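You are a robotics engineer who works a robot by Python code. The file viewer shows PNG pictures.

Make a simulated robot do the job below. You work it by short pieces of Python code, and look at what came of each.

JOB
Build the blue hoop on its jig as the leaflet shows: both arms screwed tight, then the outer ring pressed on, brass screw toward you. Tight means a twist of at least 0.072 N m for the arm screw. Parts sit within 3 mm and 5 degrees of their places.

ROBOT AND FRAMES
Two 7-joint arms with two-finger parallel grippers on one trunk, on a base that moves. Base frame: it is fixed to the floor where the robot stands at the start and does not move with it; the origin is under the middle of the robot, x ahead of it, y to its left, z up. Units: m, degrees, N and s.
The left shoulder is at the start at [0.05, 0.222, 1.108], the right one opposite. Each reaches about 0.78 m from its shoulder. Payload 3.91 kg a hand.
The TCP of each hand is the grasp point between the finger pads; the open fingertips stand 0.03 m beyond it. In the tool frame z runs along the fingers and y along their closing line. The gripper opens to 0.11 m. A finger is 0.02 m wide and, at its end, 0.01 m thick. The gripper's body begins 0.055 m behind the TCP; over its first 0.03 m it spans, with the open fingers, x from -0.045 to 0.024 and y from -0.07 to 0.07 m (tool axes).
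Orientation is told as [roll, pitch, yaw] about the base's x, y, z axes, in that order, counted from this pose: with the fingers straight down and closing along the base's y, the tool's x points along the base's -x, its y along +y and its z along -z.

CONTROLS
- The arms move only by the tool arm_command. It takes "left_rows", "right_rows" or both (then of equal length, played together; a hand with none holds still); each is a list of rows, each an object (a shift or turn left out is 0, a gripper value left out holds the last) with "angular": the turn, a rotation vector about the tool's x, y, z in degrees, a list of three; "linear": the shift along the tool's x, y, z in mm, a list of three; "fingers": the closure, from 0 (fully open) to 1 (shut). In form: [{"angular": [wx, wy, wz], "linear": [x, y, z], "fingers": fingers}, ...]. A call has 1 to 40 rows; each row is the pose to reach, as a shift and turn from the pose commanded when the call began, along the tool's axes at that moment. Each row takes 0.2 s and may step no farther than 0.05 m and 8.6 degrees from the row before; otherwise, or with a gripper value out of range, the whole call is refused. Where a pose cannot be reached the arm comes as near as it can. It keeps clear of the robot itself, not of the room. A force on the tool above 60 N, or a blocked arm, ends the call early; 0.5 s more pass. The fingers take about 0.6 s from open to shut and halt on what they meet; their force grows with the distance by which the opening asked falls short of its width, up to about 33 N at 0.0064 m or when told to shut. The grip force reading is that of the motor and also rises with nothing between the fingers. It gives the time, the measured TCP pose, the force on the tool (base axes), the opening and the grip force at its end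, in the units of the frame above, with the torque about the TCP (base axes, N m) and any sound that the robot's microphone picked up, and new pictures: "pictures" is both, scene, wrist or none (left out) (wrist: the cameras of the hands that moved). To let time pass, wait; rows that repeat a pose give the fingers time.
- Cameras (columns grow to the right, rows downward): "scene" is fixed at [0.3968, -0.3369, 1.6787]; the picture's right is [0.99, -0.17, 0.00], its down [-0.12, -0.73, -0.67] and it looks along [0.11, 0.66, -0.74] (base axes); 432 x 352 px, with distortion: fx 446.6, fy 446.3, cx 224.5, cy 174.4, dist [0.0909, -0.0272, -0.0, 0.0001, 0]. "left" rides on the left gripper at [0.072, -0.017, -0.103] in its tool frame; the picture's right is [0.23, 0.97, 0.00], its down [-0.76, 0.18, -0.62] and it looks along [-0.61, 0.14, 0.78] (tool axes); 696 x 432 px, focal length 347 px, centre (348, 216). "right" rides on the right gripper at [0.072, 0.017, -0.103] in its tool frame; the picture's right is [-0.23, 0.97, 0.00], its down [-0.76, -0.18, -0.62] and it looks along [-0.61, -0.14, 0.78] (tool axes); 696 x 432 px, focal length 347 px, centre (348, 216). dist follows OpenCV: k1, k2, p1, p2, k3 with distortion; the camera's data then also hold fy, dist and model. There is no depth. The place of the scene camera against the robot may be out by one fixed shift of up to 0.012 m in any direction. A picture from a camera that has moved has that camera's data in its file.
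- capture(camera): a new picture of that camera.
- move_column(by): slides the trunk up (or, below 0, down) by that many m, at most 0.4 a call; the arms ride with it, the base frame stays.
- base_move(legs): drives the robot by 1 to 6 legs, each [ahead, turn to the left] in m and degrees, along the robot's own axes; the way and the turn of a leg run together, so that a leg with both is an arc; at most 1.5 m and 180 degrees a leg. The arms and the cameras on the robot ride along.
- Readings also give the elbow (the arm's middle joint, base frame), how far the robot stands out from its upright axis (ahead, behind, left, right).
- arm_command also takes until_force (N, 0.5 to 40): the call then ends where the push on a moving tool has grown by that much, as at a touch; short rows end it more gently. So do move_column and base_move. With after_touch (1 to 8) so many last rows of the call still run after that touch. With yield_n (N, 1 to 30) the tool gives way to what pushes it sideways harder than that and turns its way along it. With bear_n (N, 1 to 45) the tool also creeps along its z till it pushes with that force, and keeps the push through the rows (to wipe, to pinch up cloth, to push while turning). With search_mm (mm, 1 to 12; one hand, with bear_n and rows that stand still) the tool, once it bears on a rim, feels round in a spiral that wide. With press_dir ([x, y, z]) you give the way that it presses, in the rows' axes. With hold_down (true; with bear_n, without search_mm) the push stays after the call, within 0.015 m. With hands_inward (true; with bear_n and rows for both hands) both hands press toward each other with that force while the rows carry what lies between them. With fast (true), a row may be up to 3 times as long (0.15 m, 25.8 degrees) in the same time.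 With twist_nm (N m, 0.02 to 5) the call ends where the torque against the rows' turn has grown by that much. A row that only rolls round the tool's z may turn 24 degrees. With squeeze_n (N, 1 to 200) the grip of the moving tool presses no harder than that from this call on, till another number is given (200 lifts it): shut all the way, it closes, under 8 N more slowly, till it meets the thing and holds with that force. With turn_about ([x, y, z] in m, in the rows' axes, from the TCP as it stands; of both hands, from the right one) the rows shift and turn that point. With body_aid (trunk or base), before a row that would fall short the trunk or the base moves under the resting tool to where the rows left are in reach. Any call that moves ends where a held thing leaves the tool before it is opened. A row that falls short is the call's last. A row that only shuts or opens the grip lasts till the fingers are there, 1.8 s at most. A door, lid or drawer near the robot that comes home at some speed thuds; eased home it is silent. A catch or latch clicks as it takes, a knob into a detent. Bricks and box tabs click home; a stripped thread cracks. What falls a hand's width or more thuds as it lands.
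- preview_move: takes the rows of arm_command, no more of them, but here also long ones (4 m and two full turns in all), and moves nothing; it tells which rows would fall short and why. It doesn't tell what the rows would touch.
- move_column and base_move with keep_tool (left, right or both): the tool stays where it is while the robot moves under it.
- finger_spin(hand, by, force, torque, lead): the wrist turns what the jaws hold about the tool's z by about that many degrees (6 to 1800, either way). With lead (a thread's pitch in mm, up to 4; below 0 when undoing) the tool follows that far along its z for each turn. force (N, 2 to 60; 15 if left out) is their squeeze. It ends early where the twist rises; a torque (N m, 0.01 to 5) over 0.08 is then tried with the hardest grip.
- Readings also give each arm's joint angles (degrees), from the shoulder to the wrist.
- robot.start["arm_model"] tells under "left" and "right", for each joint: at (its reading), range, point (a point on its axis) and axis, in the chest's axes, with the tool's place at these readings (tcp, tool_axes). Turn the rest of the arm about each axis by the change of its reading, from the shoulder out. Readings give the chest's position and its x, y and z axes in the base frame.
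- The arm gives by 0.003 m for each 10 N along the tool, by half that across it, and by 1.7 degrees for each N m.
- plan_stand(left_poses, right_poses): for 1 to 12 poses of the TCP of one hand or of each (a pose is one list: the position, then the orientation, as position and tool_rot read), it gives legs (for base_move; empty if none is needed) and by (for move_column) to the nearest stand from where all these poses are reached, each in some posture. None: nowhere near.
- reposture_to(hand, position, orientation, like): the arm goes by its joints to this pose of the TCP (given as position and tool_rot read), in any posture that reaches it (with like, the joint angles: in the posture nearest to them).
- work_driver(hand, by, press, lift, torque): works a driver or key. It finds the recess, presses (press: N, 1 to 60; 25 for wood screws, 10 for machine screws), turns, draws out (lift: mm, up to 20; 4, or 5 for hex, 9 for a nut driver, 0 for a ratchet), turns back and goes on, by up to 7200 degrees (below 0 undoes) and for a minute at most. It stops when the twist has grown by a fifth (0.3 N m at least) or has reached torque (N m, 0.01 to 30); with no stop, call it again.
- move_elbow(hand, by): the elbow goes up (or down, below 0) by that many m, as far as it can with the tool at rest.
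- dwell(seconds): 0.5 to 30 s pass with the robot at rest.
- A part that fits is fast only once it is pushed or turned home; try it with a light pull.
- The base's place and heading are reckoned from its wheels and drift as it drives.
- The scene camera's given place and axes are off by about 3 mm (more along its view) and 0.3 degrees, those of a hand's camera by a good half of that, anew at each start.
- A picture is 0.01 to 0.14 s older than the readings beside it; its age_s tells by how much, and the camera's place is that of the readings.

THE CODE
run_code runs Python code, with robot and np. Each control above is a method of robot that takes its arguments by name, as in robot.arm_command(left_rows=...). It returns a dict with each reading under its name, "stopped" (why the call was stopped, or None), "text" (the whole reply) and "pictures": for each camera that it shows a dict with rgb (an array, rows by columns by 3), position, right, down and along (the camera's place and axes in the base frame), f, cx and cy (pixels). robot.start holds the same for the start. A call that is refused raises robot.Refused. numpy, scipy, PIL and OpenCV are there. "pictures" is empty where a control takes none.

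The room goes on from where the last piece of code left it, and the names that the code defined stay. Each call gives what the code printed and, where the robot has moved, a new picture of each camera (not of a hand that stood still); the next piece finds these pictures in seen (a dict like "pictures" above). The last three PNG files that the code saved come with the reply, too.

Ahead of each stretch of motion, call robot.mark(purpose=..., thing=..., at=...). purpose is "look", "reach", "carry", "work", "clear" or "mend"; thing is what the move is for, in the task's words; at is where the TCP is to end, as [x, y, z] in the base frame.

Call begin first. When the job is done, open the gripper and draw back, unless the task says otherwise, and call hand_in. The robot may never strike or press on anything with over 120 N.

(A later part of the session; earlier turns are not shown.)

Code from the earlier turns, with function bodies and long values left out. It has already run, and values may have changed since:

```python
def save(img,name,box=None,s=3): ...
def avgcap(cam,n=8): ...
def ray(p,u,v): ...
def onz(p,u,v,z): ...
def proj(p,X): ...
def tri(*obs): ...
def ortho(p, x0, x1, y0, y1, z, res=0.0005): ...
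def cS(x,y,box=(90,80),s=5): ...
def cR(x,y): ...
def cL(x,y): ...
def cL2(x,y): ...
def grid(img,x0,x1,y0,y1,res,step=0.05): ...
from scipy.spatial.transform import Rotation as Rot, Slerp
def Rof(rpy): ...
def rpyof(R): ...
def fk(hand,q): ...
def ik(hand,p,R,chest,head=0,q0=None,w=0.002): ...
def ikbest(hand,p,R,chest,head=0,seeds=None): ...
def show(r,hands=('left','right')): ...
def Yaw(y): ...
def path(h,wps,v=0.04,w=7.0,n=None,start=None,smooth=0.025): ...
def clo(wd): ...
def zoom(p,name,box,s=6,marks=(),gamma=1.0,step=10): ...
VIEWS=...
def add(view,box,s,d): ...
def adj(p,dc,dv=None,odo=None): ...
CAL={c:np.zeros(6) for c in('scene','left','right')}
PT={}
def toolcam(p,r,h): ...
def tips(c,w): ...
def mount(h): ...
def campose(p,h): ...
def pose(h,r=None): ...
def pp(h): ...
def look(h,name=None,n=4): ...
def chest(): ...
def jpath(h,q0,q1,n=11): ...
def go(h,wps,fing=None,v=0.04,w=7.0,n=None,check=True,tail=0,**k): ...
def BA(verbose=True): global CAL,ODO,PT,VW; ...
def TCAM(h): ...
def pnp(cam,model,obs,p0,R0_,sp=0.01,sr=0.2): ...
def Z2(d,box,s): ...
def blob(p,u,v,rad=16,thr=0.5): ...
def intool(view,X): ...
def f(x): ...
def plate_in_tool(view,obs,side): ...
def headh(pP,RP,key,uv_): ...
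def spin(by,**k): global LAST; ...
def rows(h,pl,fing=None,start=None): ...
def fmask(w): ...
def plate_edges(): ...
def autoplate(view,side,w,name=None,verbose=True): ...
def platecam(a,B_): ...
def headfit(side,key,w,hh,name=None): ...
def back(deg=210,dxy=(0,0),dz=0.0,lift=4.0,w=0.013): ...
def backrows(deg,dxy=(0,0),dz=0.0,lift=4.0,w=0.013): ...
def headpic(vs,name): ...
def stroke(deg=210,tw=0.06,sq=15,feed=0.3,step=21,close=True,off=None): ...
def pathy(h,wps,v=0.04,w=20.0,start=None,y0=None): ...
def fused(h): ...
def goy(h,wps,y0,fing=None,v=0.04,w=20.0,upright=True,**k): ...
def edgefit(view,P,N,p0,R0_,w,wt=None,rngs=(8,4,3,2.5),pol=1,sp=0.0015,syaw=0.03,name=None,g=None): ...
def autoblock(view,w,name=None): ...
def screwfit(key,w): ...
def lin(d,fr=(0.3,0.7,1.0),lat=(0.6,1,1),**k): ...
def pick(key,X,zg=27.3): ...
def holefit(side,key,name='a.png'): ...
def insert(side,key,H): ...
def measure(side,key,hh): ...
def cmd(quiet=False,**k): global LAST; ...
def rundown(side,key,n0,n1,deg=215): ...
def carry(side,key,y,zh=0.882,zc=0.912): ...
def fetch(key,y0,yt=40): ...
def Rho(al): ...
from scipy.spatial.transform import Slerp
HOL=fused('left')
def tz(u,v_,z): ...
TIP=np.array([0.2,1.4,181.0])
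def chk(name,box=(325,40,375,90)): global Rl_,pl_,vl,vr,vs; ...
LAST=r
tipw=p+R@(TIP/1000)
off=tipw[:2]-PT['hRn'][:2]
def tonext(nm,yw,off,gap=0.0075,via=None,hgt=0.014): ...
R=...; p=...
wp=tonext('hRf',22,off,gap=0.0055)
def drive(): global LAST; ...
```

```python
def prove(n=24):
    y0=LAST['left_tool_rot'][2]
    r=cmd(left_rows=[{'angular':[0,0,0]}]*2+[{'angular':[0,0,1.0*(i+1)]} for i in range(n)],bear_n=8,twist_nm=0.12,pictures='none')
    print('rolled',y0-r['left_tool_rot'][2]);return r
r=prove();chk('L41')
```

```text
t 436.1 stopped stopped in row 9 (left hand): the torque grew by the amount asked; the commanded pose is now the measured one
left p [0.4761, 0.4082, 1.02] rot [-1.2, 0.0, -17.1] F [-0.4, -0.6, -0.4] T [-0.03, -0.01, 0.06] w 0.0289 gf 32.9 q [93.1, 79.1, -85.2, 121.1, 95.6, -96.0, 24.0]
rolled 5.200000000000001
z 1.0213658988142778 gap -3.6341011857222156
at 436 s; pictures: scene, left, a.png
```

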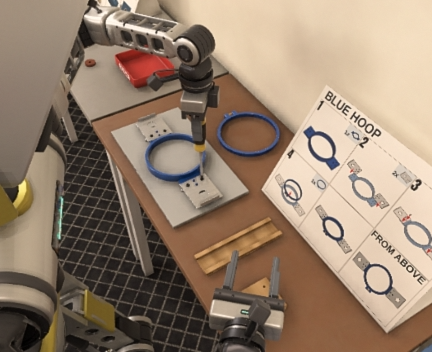

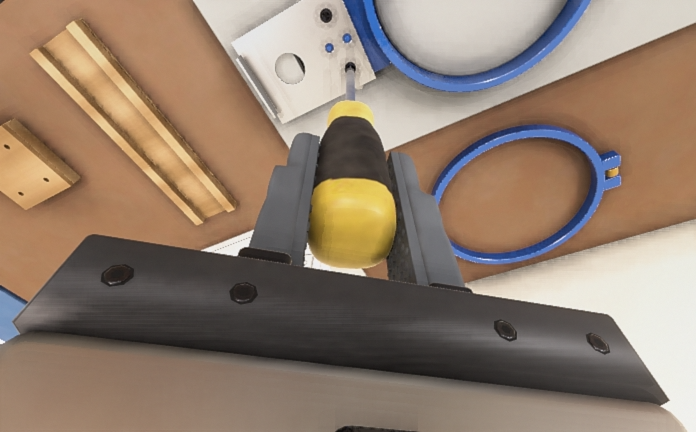

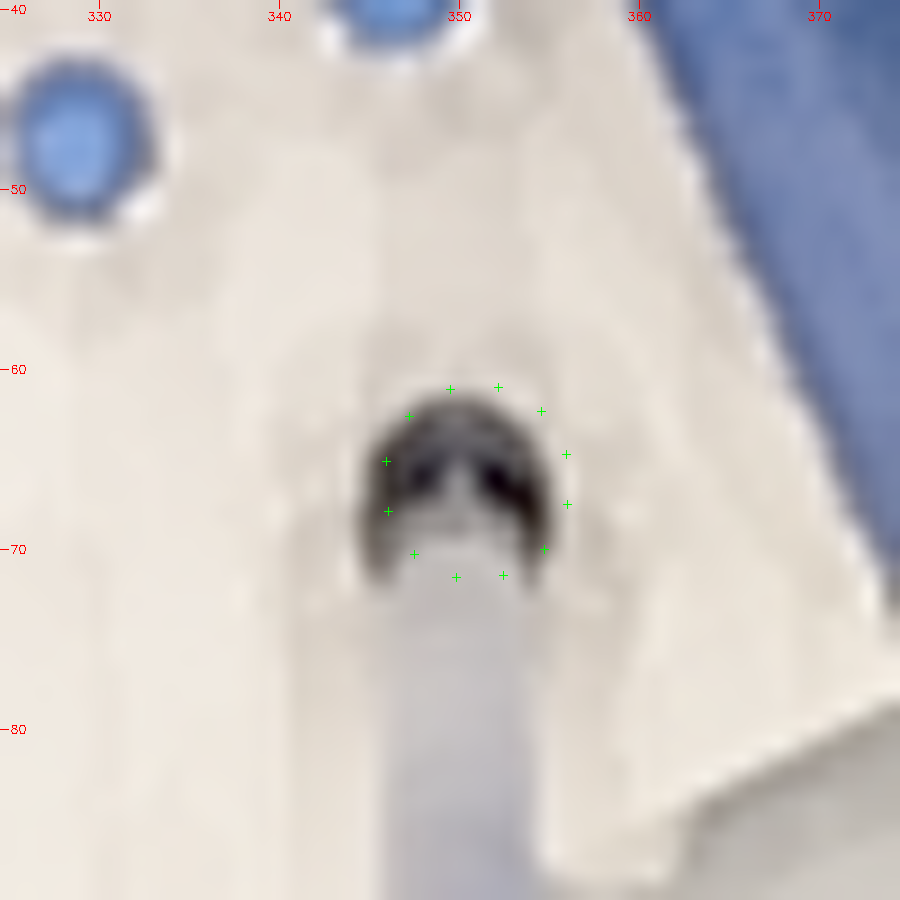

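```python
r=cmd(left_rows=[{'angular':[0,0,0]}]*2+[{'angular':[0,0,a]} for a in (0.5,1.0,1.5,1.5,1.5)],bear_n=8,hold_down=True,twist_nm=0.22,pictures='none')
for i in range(3):
    r2=robot.dwell(seconds=0.5);print(r2['left_wrist_torque'],r2['left_force'],r2['left_tool_rot'])
LAST=r2
```

```text
t 438.4 stopped None
left p [0.4759, 0.4078, 1.02] rot [-1.0, 0.0, -18.2] F [-0.5, 0.7, 6.3] T [0.0, 0.09, 0.19] w 0.0289 gf 32.7 q [92.9, 79.0, -85.1, 121.1, 95.4, -96.0, 23.1]
[0.0, 0.11, 0.19] [-1.4, 0.7, 6.3] [-1.0, 0.0, -18.2]
[0.02, 0.08, 0.18] [-0.2, 1.3, 6.5] [-1.0, 0.0, -18.2]
[-0.02, 0.05, 0.23] [-0.6, 0.6, 6.2] [-1.0, 0.0, -18.2]
at 440 s; pictures: scene
```

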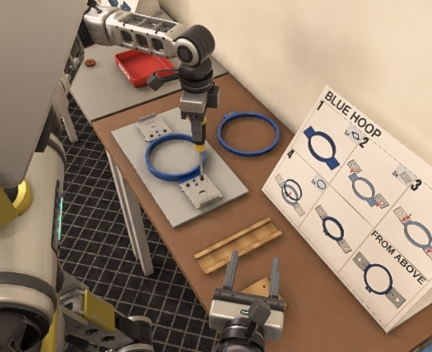

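```python
wp=tonext('hLf',30,np.array([-0.002,-0.0005]),gap=0.009,via=0.022,hgt=0.018)
C=np.array([0.4196,0.4948])
pl=path('left',wp,v=0.02,w=7)
for p,R in pl:
    t=p+R@(TIP/1000);print(np.round(t,4),round(np.linalg.norm(t[:2]-C),3),np.round(rpyof(R),1))
ok=all((p+R@(TIP/1000))[2]>0.866 for p,R in pl if np.linalg.norm((p+R@(TIP/1000))[:2]-C)<0.09)
if ok:
    r=go('left',wp,v=0.02,w=7,pictures='none');chk('L42')
```

```text
[0.4755 0.4061 0.851 ] 0.105 [ -0.9  -0.  -18.2]
[0.4739 0.4109 0.8677] 0.1 [ -0.8  -0.  -15.8]
[0.4674 0.4268 0.8797] 0.083 [ -0.8   0.  -11.7]
[0.4613 0.4422 0.88  ] 0.067 [-0.7  0.  -7.4]
[0.4544 0.4593 0.88  ] 0.05 [-0.6  0.1 -3.1]
[0.447  0.4776 0.88  ] 0.032 [-0.5  0.1  1.2]
[0.4393 0.4967 0.88  ] 0.02 [-0.4  0.1  5.6]
[0.4316 0.5158 0.88  ] 0.024 [-0.4  0.1  9.9]
[0.424  0.5345 0.88  ] 0.04 [-0.3  0.1 14.2]
[0.4169 0.552  0.88  ] 0.057 [-0.2  0.1 18.5]
[0.4104 0.5679 0.8801] 0.074 [-0.1  0.  22.9]
[0.4048 0.5815 0.8776] 0.088 [-0.1  0.  26.3]
[0.4001 0.5931 0.8619] 0.1 [-0.   0.  28.8]
[0.3979 0.5985 0.853 ] 0.106 [ 0.  0. 30.]
t 443.1 stopped None
left p [0.4005, 0.5977, 1.0283] rot [0.0, 0.4, 29.8] F [1.0, -0.8, -0.6] T [0.0, 0.02, -0.01] w 0.0288 gf 32.6 q [90.7, 104.4, -81.2, 107.1, 92.8, -99.4, 31.5]
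left pose [0.4    0.5966 1.029 ] [ 0.02  0.28 29.82]
   err mm [ 1.3 -0.8 -5. ] deg [-0.13  0.26 -0.18]
z 1.028673421058795 gap 3.673421058794929
at 443 s; pictures: scene, left, a.png
```

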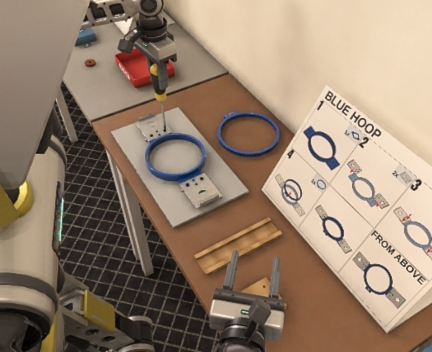

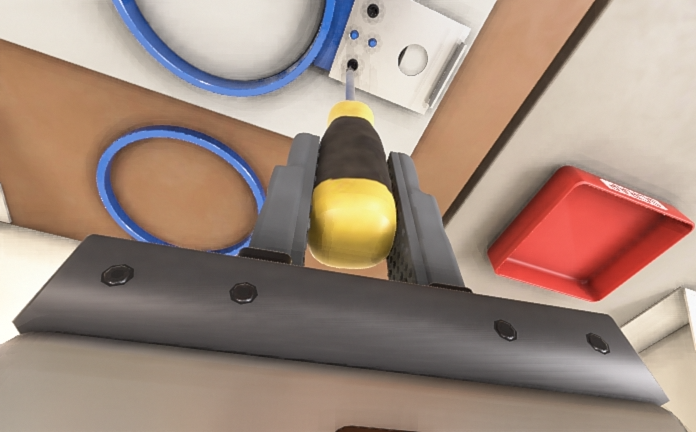

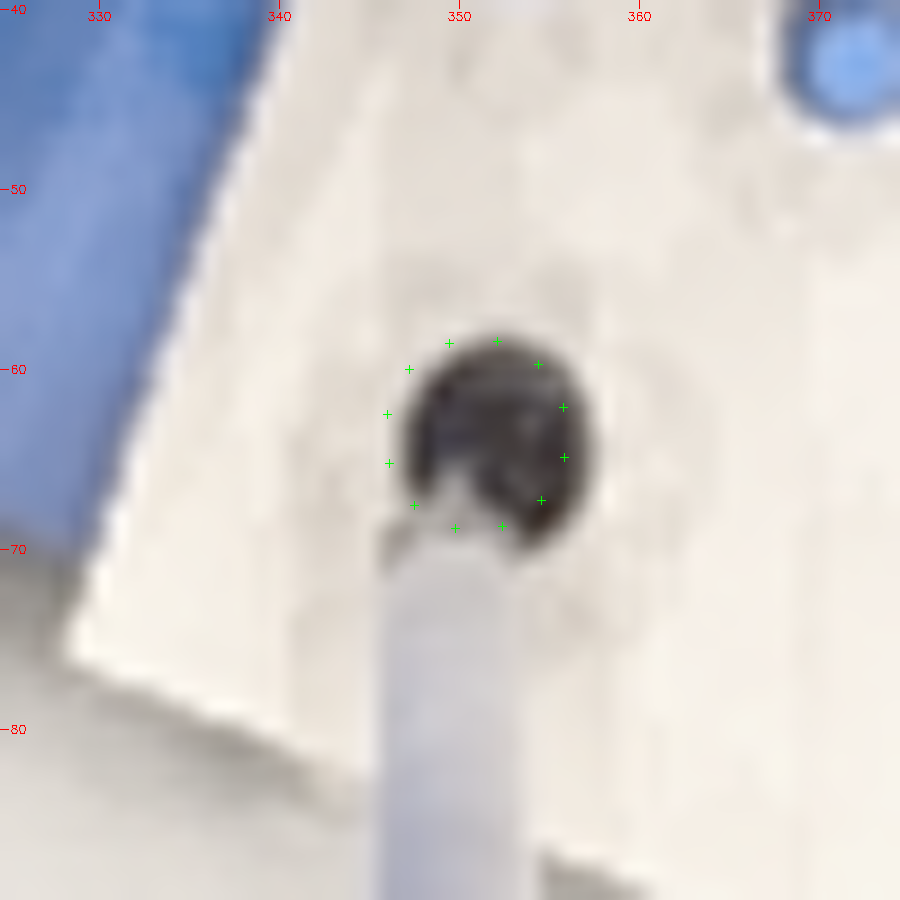

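```python
TIP=np.array([0.2,0.5,181.0])
r=cmd(left_rows=[{'linear':[-0.4,1.6,-0.7]}],pictures='none')
chk('L43')
```

```text
t 443.6 stopped None
left p [0.4007, 0.5986, 1.029] rot [0.0, 0.4, 29.8] F [-0.1, 0.3, -0.9] T [-0.02, -0.01, 0.03] w 0.0288 gf 32.3 q [90.8, 104.3, -81.1, 106.7, 92.8, -99.5, 31.2]
z 1.0295680607736064 gap 4.568060773606447
at 444 s; pictures: scene, a.png
```

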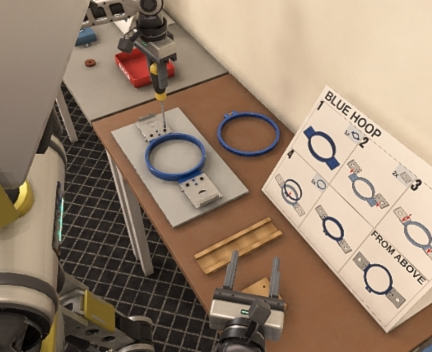

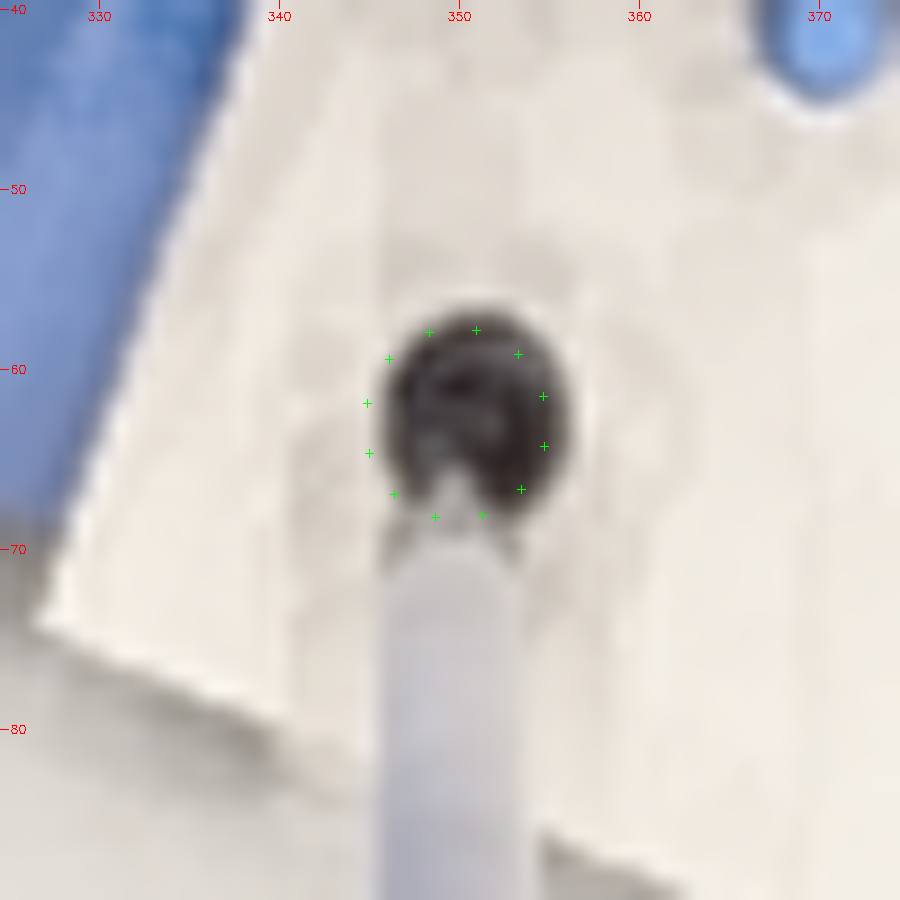

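```python
robot.mark(purpose="work",thing="far left arm screw",at=[0.4005,0.5985,1.021])
r=drive();chk('L44')
```

```text
t 462.4 stopped the twist has grown
left p [0.4006, 0.5991, 1.0221] rot [-0.2, 0.9, -7.1] F [0.1, 0.2, 0.2] T [0.01, -0.05, 0.01] w 0.0288 gf 32.9 q [86.0, 104.4, -78.8, 106.6, 93.1, -97.6, -5.8]
['t: 462.4', 'turned: 5.0', 'stopped: the twist has grown']
z 1.0222083648502773 gap -2.7916351497226515
at 462 s; pictures: scene, left, a.png
```

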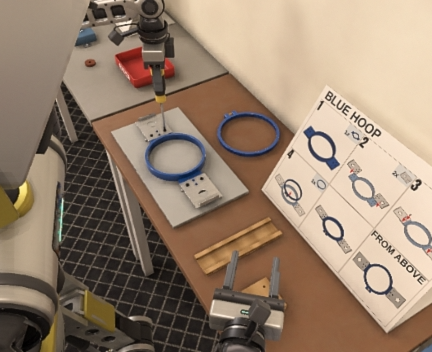

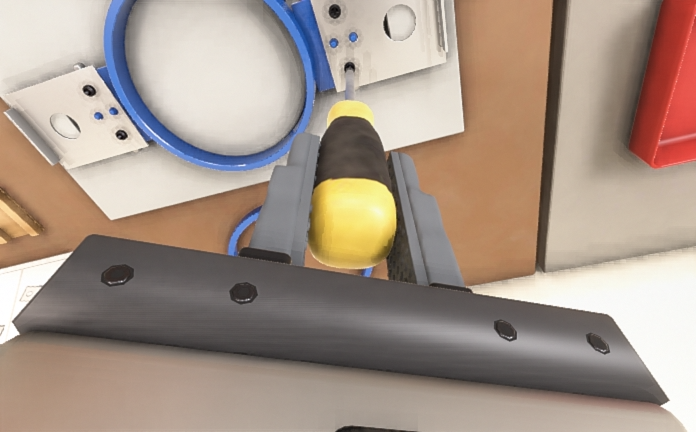

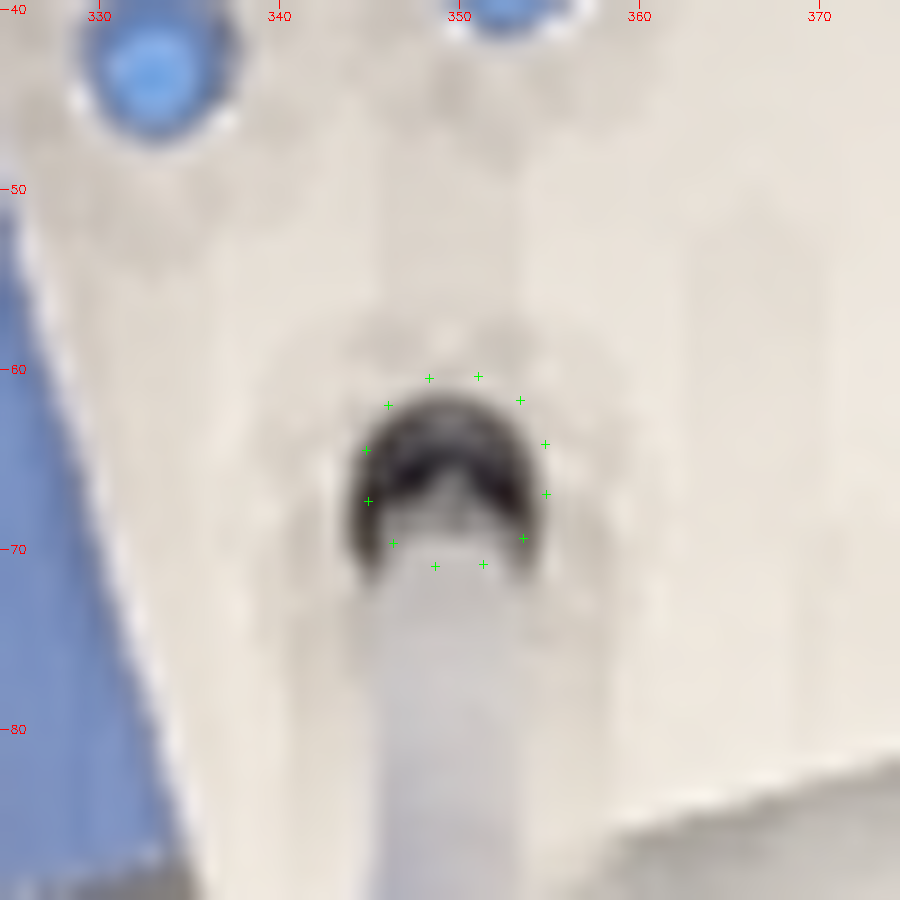

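```python
r=prove()
if r['stopped'] and 'torque' in r['stopped']:
    p,R=fused('left');tipw=p+R@(TIP/1000);off=tipw[:2]-PT['hLf'][:2];print(tipw,off*1000)
    wp=tonext('hLn',30,off,gap=0.0055)
    r=go('left',wp,v=0.012,w=7,pictures='none');chk('L45')
```

```text
t 464.8 stopped stopped in row 10 (left hand): the torque grew by the amount asked; the commanded pose is now the measured one
left p [0.4006, 0.5981, 1.0224] rot [-0.1, 0.7, -12.9] F [0.6, -0.3, 0.2] T [-0.01, -0.05, 0.04] w 0.0288 gf 33.2 q [85.6, 104.7, -78.5, 106.9, 93.2, -97.3, -11.6]
rolled 5.800000000000001
[0.3982 0.5988 0.8416] [-1.7276 -0.2465]
t 467.0 stopped None
left p [0.36, 0.585, 1.0287] rot [-0.1, 0.0, 29.8] F [-0.6, 0.5, 0.1] T [0.0, -0.01, 0.0] w 0.0288 gf 33.5 q [86.6, 112.9, -78.0, 115.4, 95.1, -97.5, 31.6]
left pose [0.3605 0.5844 1.0299] [ 0.03 -0.03 29.77]
   err mm [-0.6  1.  -0.6] deg [ 0.04 -0.01 -0.23]
z 1.0293239971919181 gap 4.323997191918153
at 467 s; pictures: scene, left, a.png
```

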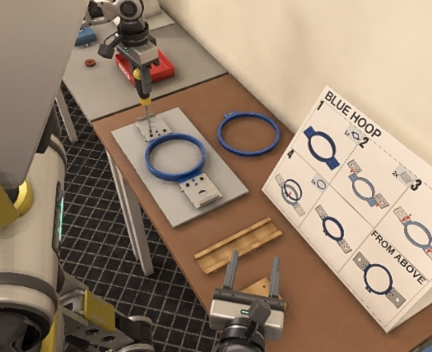

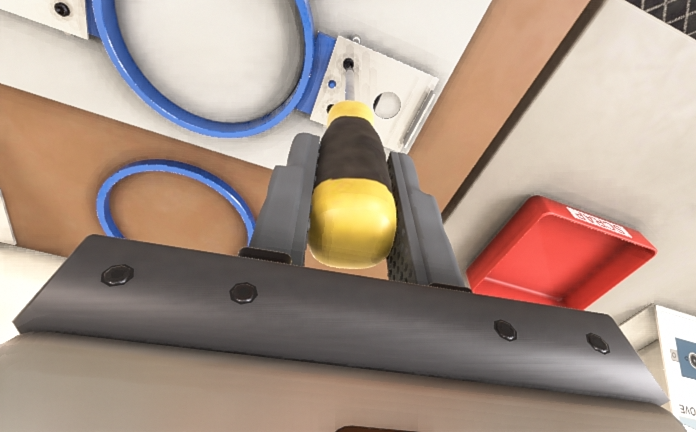

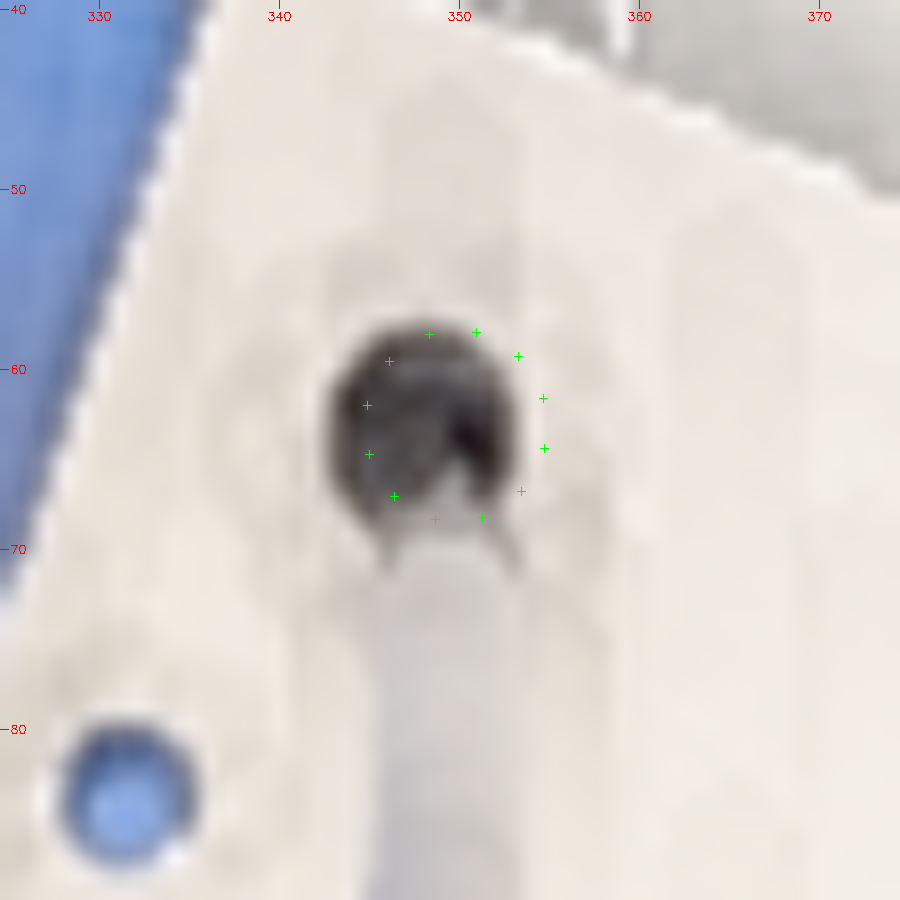

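```python
robot.mark(purpose="work",thing="near left arm screw",at=[0.3605,0.584,1.021])
r=drive();chk('L46')
```

```text
t 485.4 stopped the twist has grown
left p [0.3605, 0.5838, 1.0209] rot [0.0, 0.6, -15.8] F [-0.2, 0.5, -0.1] T [0.0, 0.0, -0.01] w 0.0288 gf 33.2 q [82.2, 112.8, -76.5, 115.4, 95.4, -94.9, -13.9]
['t: 485.4', 'turned: 4.0', 'stopped: the twist has grown']
z 1.021697545308262 gap -3.3024546917380064
at 485 s; pictures: scene, left, a.png
```

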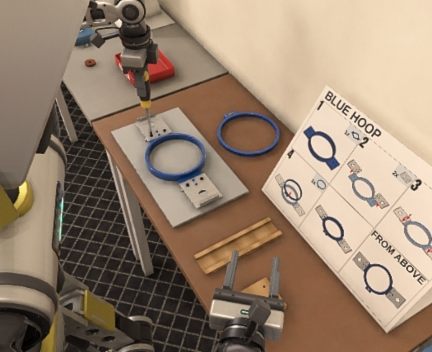

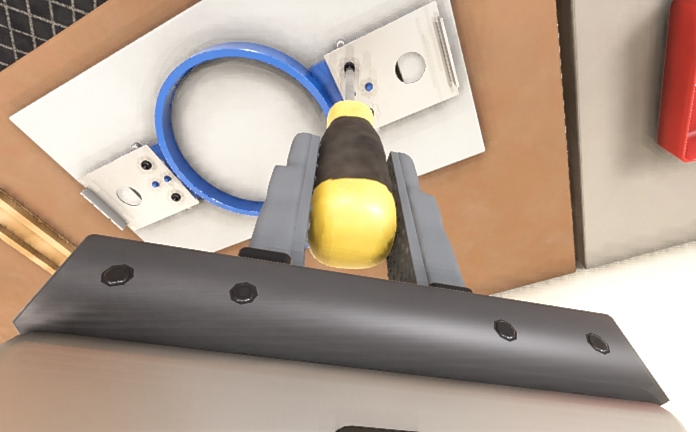

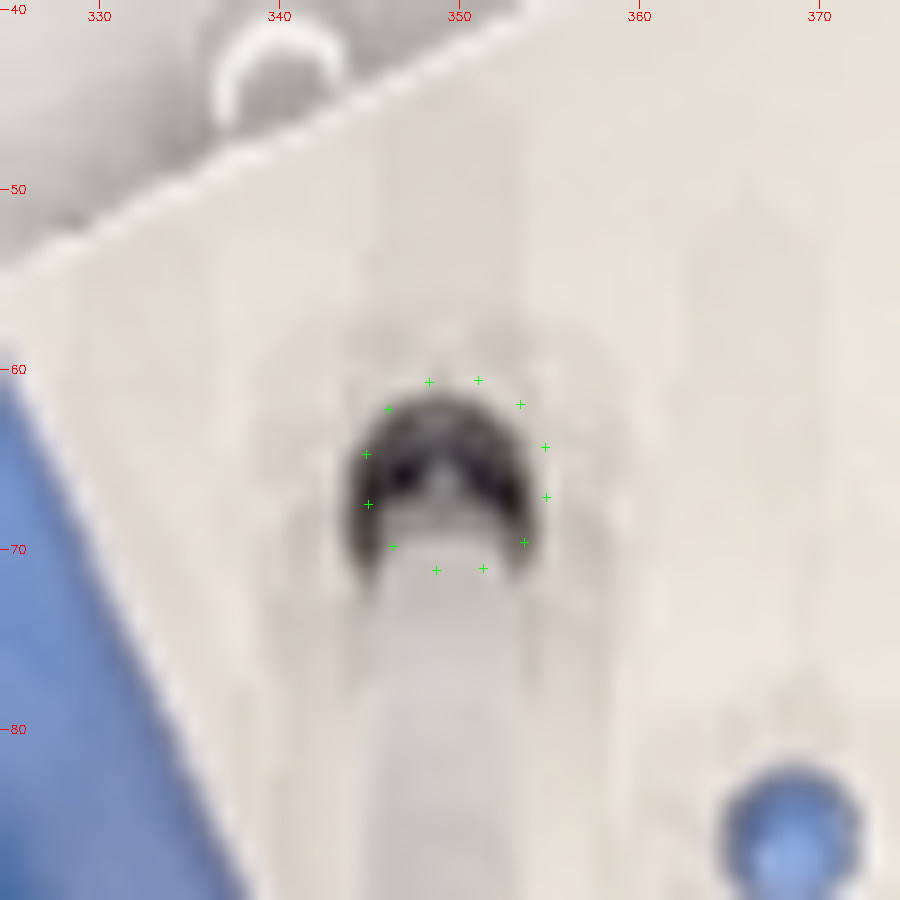

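```python
r=prove()
if r['stopped'] and 'torque' in r['stopped']:
    p,R=fused('left');ez=np.array([np.cos(np.radians(70)),np.sin(np.radians(70)),0])
    wp=[(p-R[:,2]*0.022,R),(np.array([0.375,0.56,1.068]),Yaw(-20)),(np.array([0.50,0.30,1.068]),Yaw(-20)),(HOL[0]+0.075*ez+[0,0,0.002],Yaw(-20)),(HOL[0],Yaw(-20))]
    pl=path('left',wp,v=0.035)
    for p_,R_ in pl[:8]: print(np.round(p_+R_@(TIP/1000),3))
    print(len(pl))
    t=robot.preview_move(left_rows=rows('left',pl))['text'];print(t)
```

```text
t 487.8 stopped stopped in row 10 (left hand): the torque grew by the amount asked; the commanded pose is now the measured one
left p [0.3601, 0.5847, 1.022] rot [-0.2, 0.4, -22.1] F [-0.6, -0.3, -0.8] T [-0.03, 0.02, 0.0] w 0.0288 gf 33.3 q [81.8, 112.9, -76.2, 115.1, 95.7, -94.8, -20.4]
rolled 6.300000000000001
[0.359 0.586 0.858]
[0.37  0.569 0.884]
[0.385 0.542 0.887]
[0.399 0.515 0.887]
[0.415 0.486 0.887]
[0.43  0.456 0.887]
[0.446 0.425 0.887]
[0.461 0.393 0.887]
19
every row is in reach
at 488 s; pictures: scene, left
```

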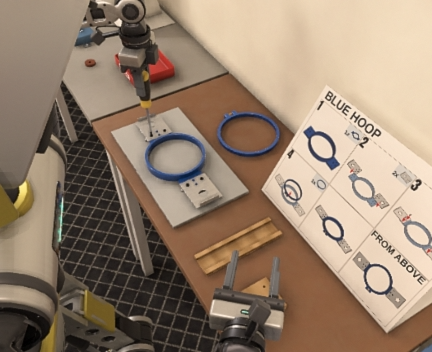

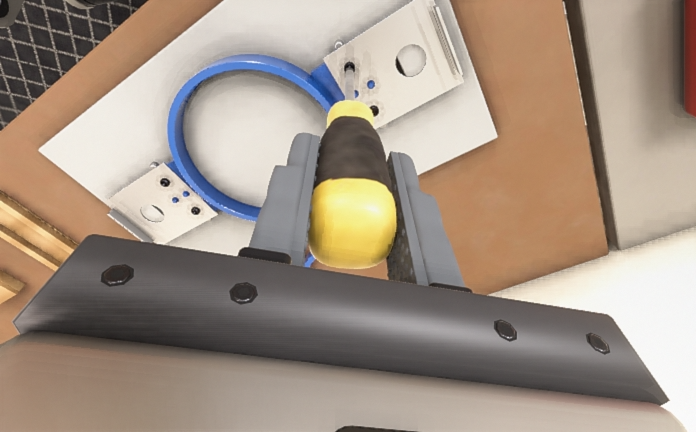

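```python
robot.mark(purpose="carry",thing="screwdriver, back to the right hand",at=[float(x) for x in HOL[0]])
r=go('left',wp,v=0.03,pictures='none')
vl=look('left','L47');vr=look('right','R11')
zoom(vr,'c.png',(200,0,450,280),3,gamma=0.7)
zoom(adj(VIEWS['R9'][0],CAL['right']),'b.png',(200,0,450,280),3,gamma=0.7)
```

```text
t 492.7 stopped None
left p [0.5276, 0.0558, 1.0578] rot [-0.1, -0.1, -20.1] F [-0.6, -0.1, -2.0] T [0.01, 0.01, -0.01] w 0.0288 gf 33.1 q [95.0, 10.3, -80.6, 93.2, 95.6, -99.9, 62.4]
left pose [0.5285 0.0555 1.0592] [ -0.07  -0.17 -20.06]
   err mm [ 2.1 -2.5  0.8] deg [-0.13 -0.13 -0.06]
at 493 s; pictures: scene, left, c.png, b.png
```

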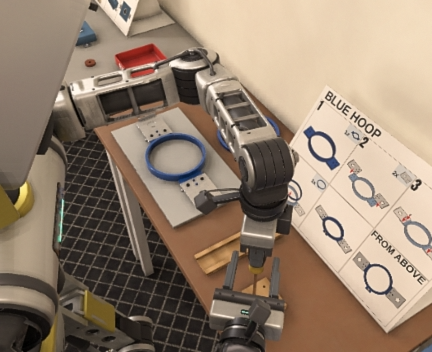

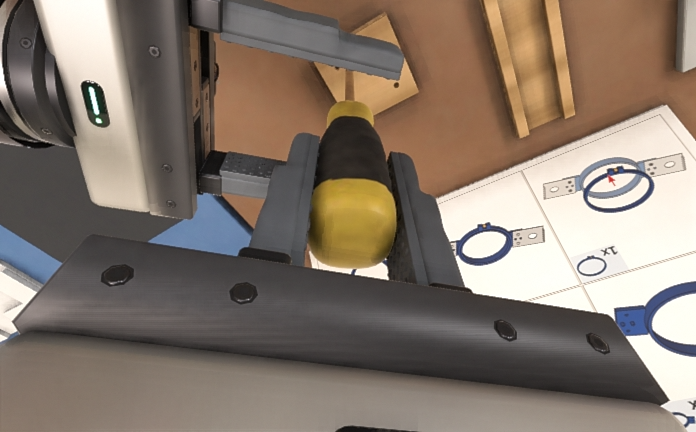

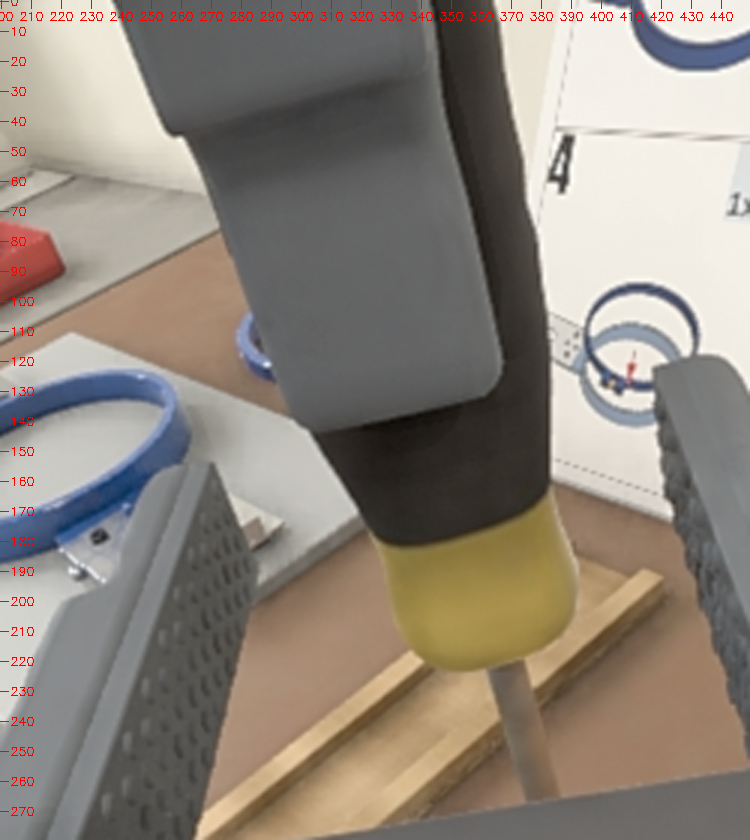

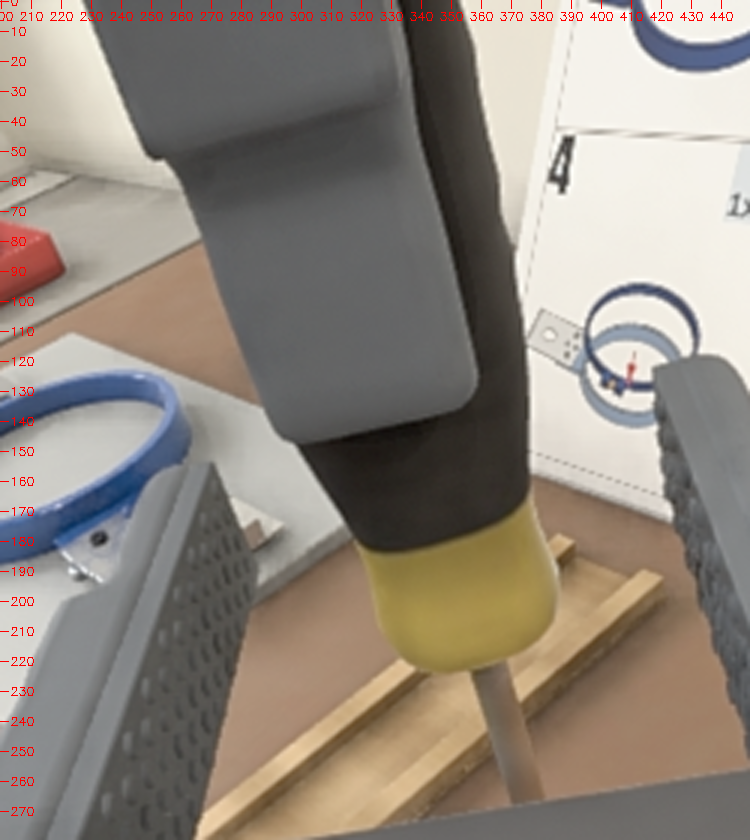

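```python
robot.mark(purpose="reach",thing="screwdriver (right hand takes it back)",at=[0.524,0.039,1.0])
r=cmd(right_rows=[{'linear':[0,2.0,0],'fingers':clo(0.048)},{'linear':[0,2.8,0],'fingers':clo(0.038)},{'linear':[0,2.8,0],'fingers':1.0},{'linear':[0,2.8,0],'fingers':1.0},{'linear':[0,2.8,0],'fingers':1.0}],squeeze_n=200,pictures='none')
show(r,['left'])
if r['right_gripper_force']>25 and 0.022<r['right_width']<0.03:
    robot.mark(purpose="clear",thing="screwdriver (left hand lets go)",at=[0.527,0.057,1.14])
    r=cmd(left_rows=[{'fingers':clo(0.06)}],pictures='none');show(r,['right'])
vr=look('right','R12');zoom(vr,'c.png',(200,0,450,280),3,gamma=0.7)
```

```text
t 494.1 stopped None
right p [0.523, 0.0407, 1.0015] rot [-4.4, 87.6, -114.5] F [-1.1, 0.4, -0.2] T [0.0, -0.02, 0.02] w 0.0266 gf 33.1 q [68.2, 58.6, -99.9, 123.1, -112.4, -14.5, -3.3]
t 494.1 stopped None
left p [0.5278, 0.0562, 1.0577] rot [-0.2, -0.1, -20.1] F [0.8, 0.1, -0.8] T [-0.01, -0.03, -0.01] w 0.0288 gf 32.5 q [95.0, 10.4, -80.5, 93.2, 95.6, -99.8, 62.4]
t 494.7 stopped None
left p [0.5278, 0.0562, 1.0578] rot [-0.2, -0.1, -20.1] F [0.4, -1.1, 0.1] T [0.0, 0.02, 0.01] w 0.0596 gf 0.0 q [95.0, 10.4, -80.5, 93.3, 95.6, -99.8, 62.4]
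t 494.7 stopped None
right p [0.5234, 0.0404, 1.0011] rot [-5.8, 87.5, -115.9] F [0.5, 0.1, -0.8] T [-0.04, 0.03, 0.01] w 0.0266 gf 32.8 q [68.2, 58.6, -99.9, 123.1, -112.4, -14.4, -3.3]
at 495 s; pictures: scene, right, left, c.png
```

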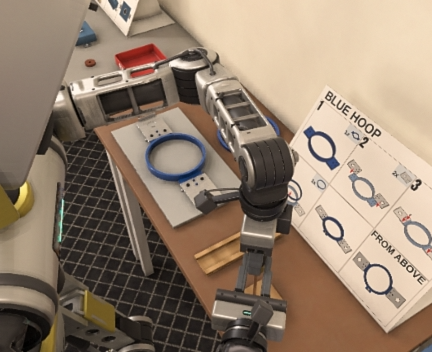

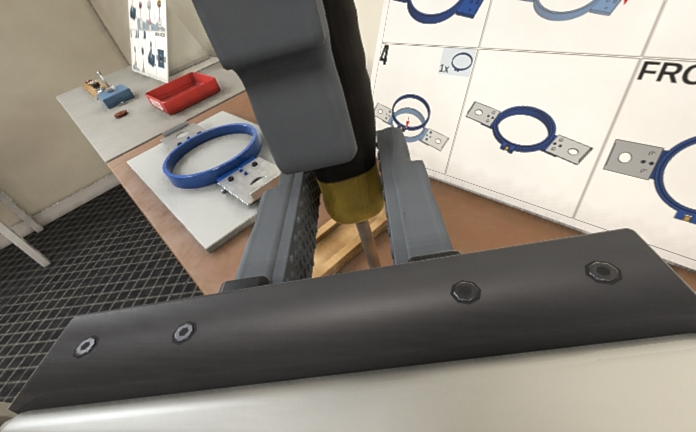

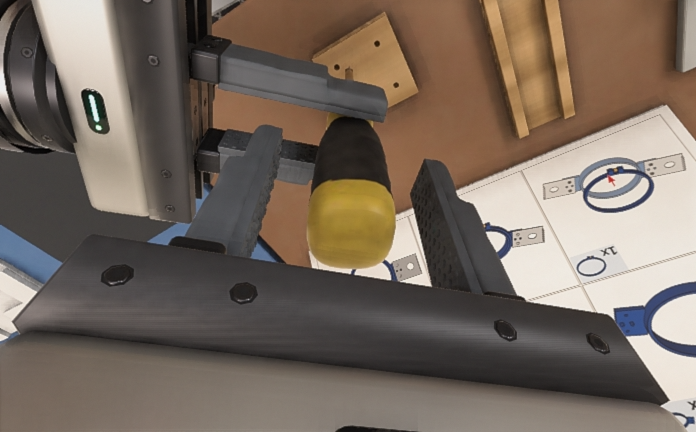

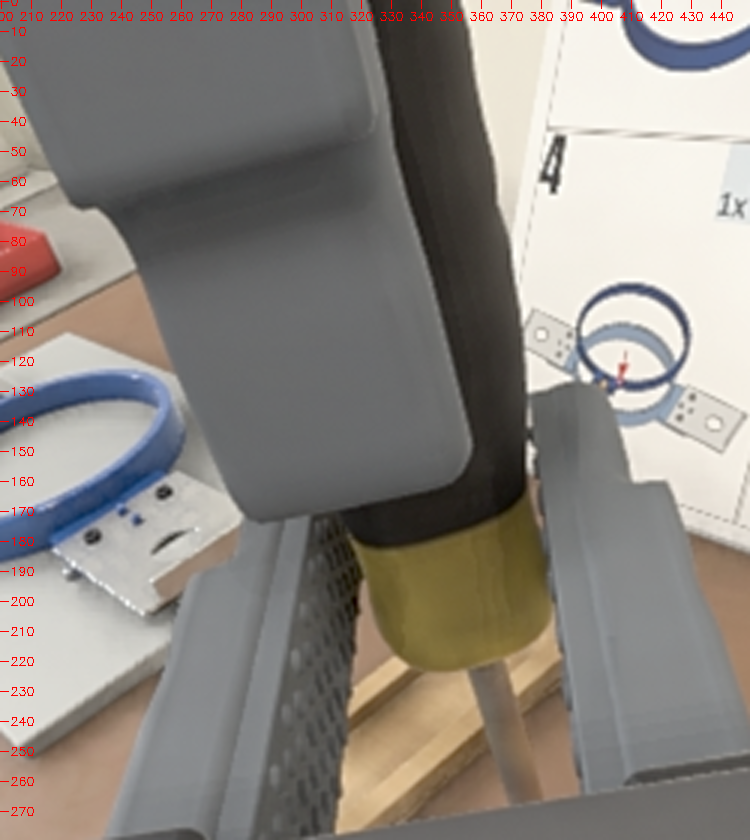

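```python
VL=lambda n: adj(VIEWS[n][0],CAL[VIEWS[n][1]])
zoom(VL('L41'),'a.png',(420,110,640,280),6,gamma=0.8)
zoom(VL('L41'),'b.png',(580,135,640,200),16,gamma=0.8)
zoom(VL('L38'),'c.png',(575,165,635,230),16,gamma=0.8)
```

```text
at 495 s; pictures: a.png, b.png, c.png
```

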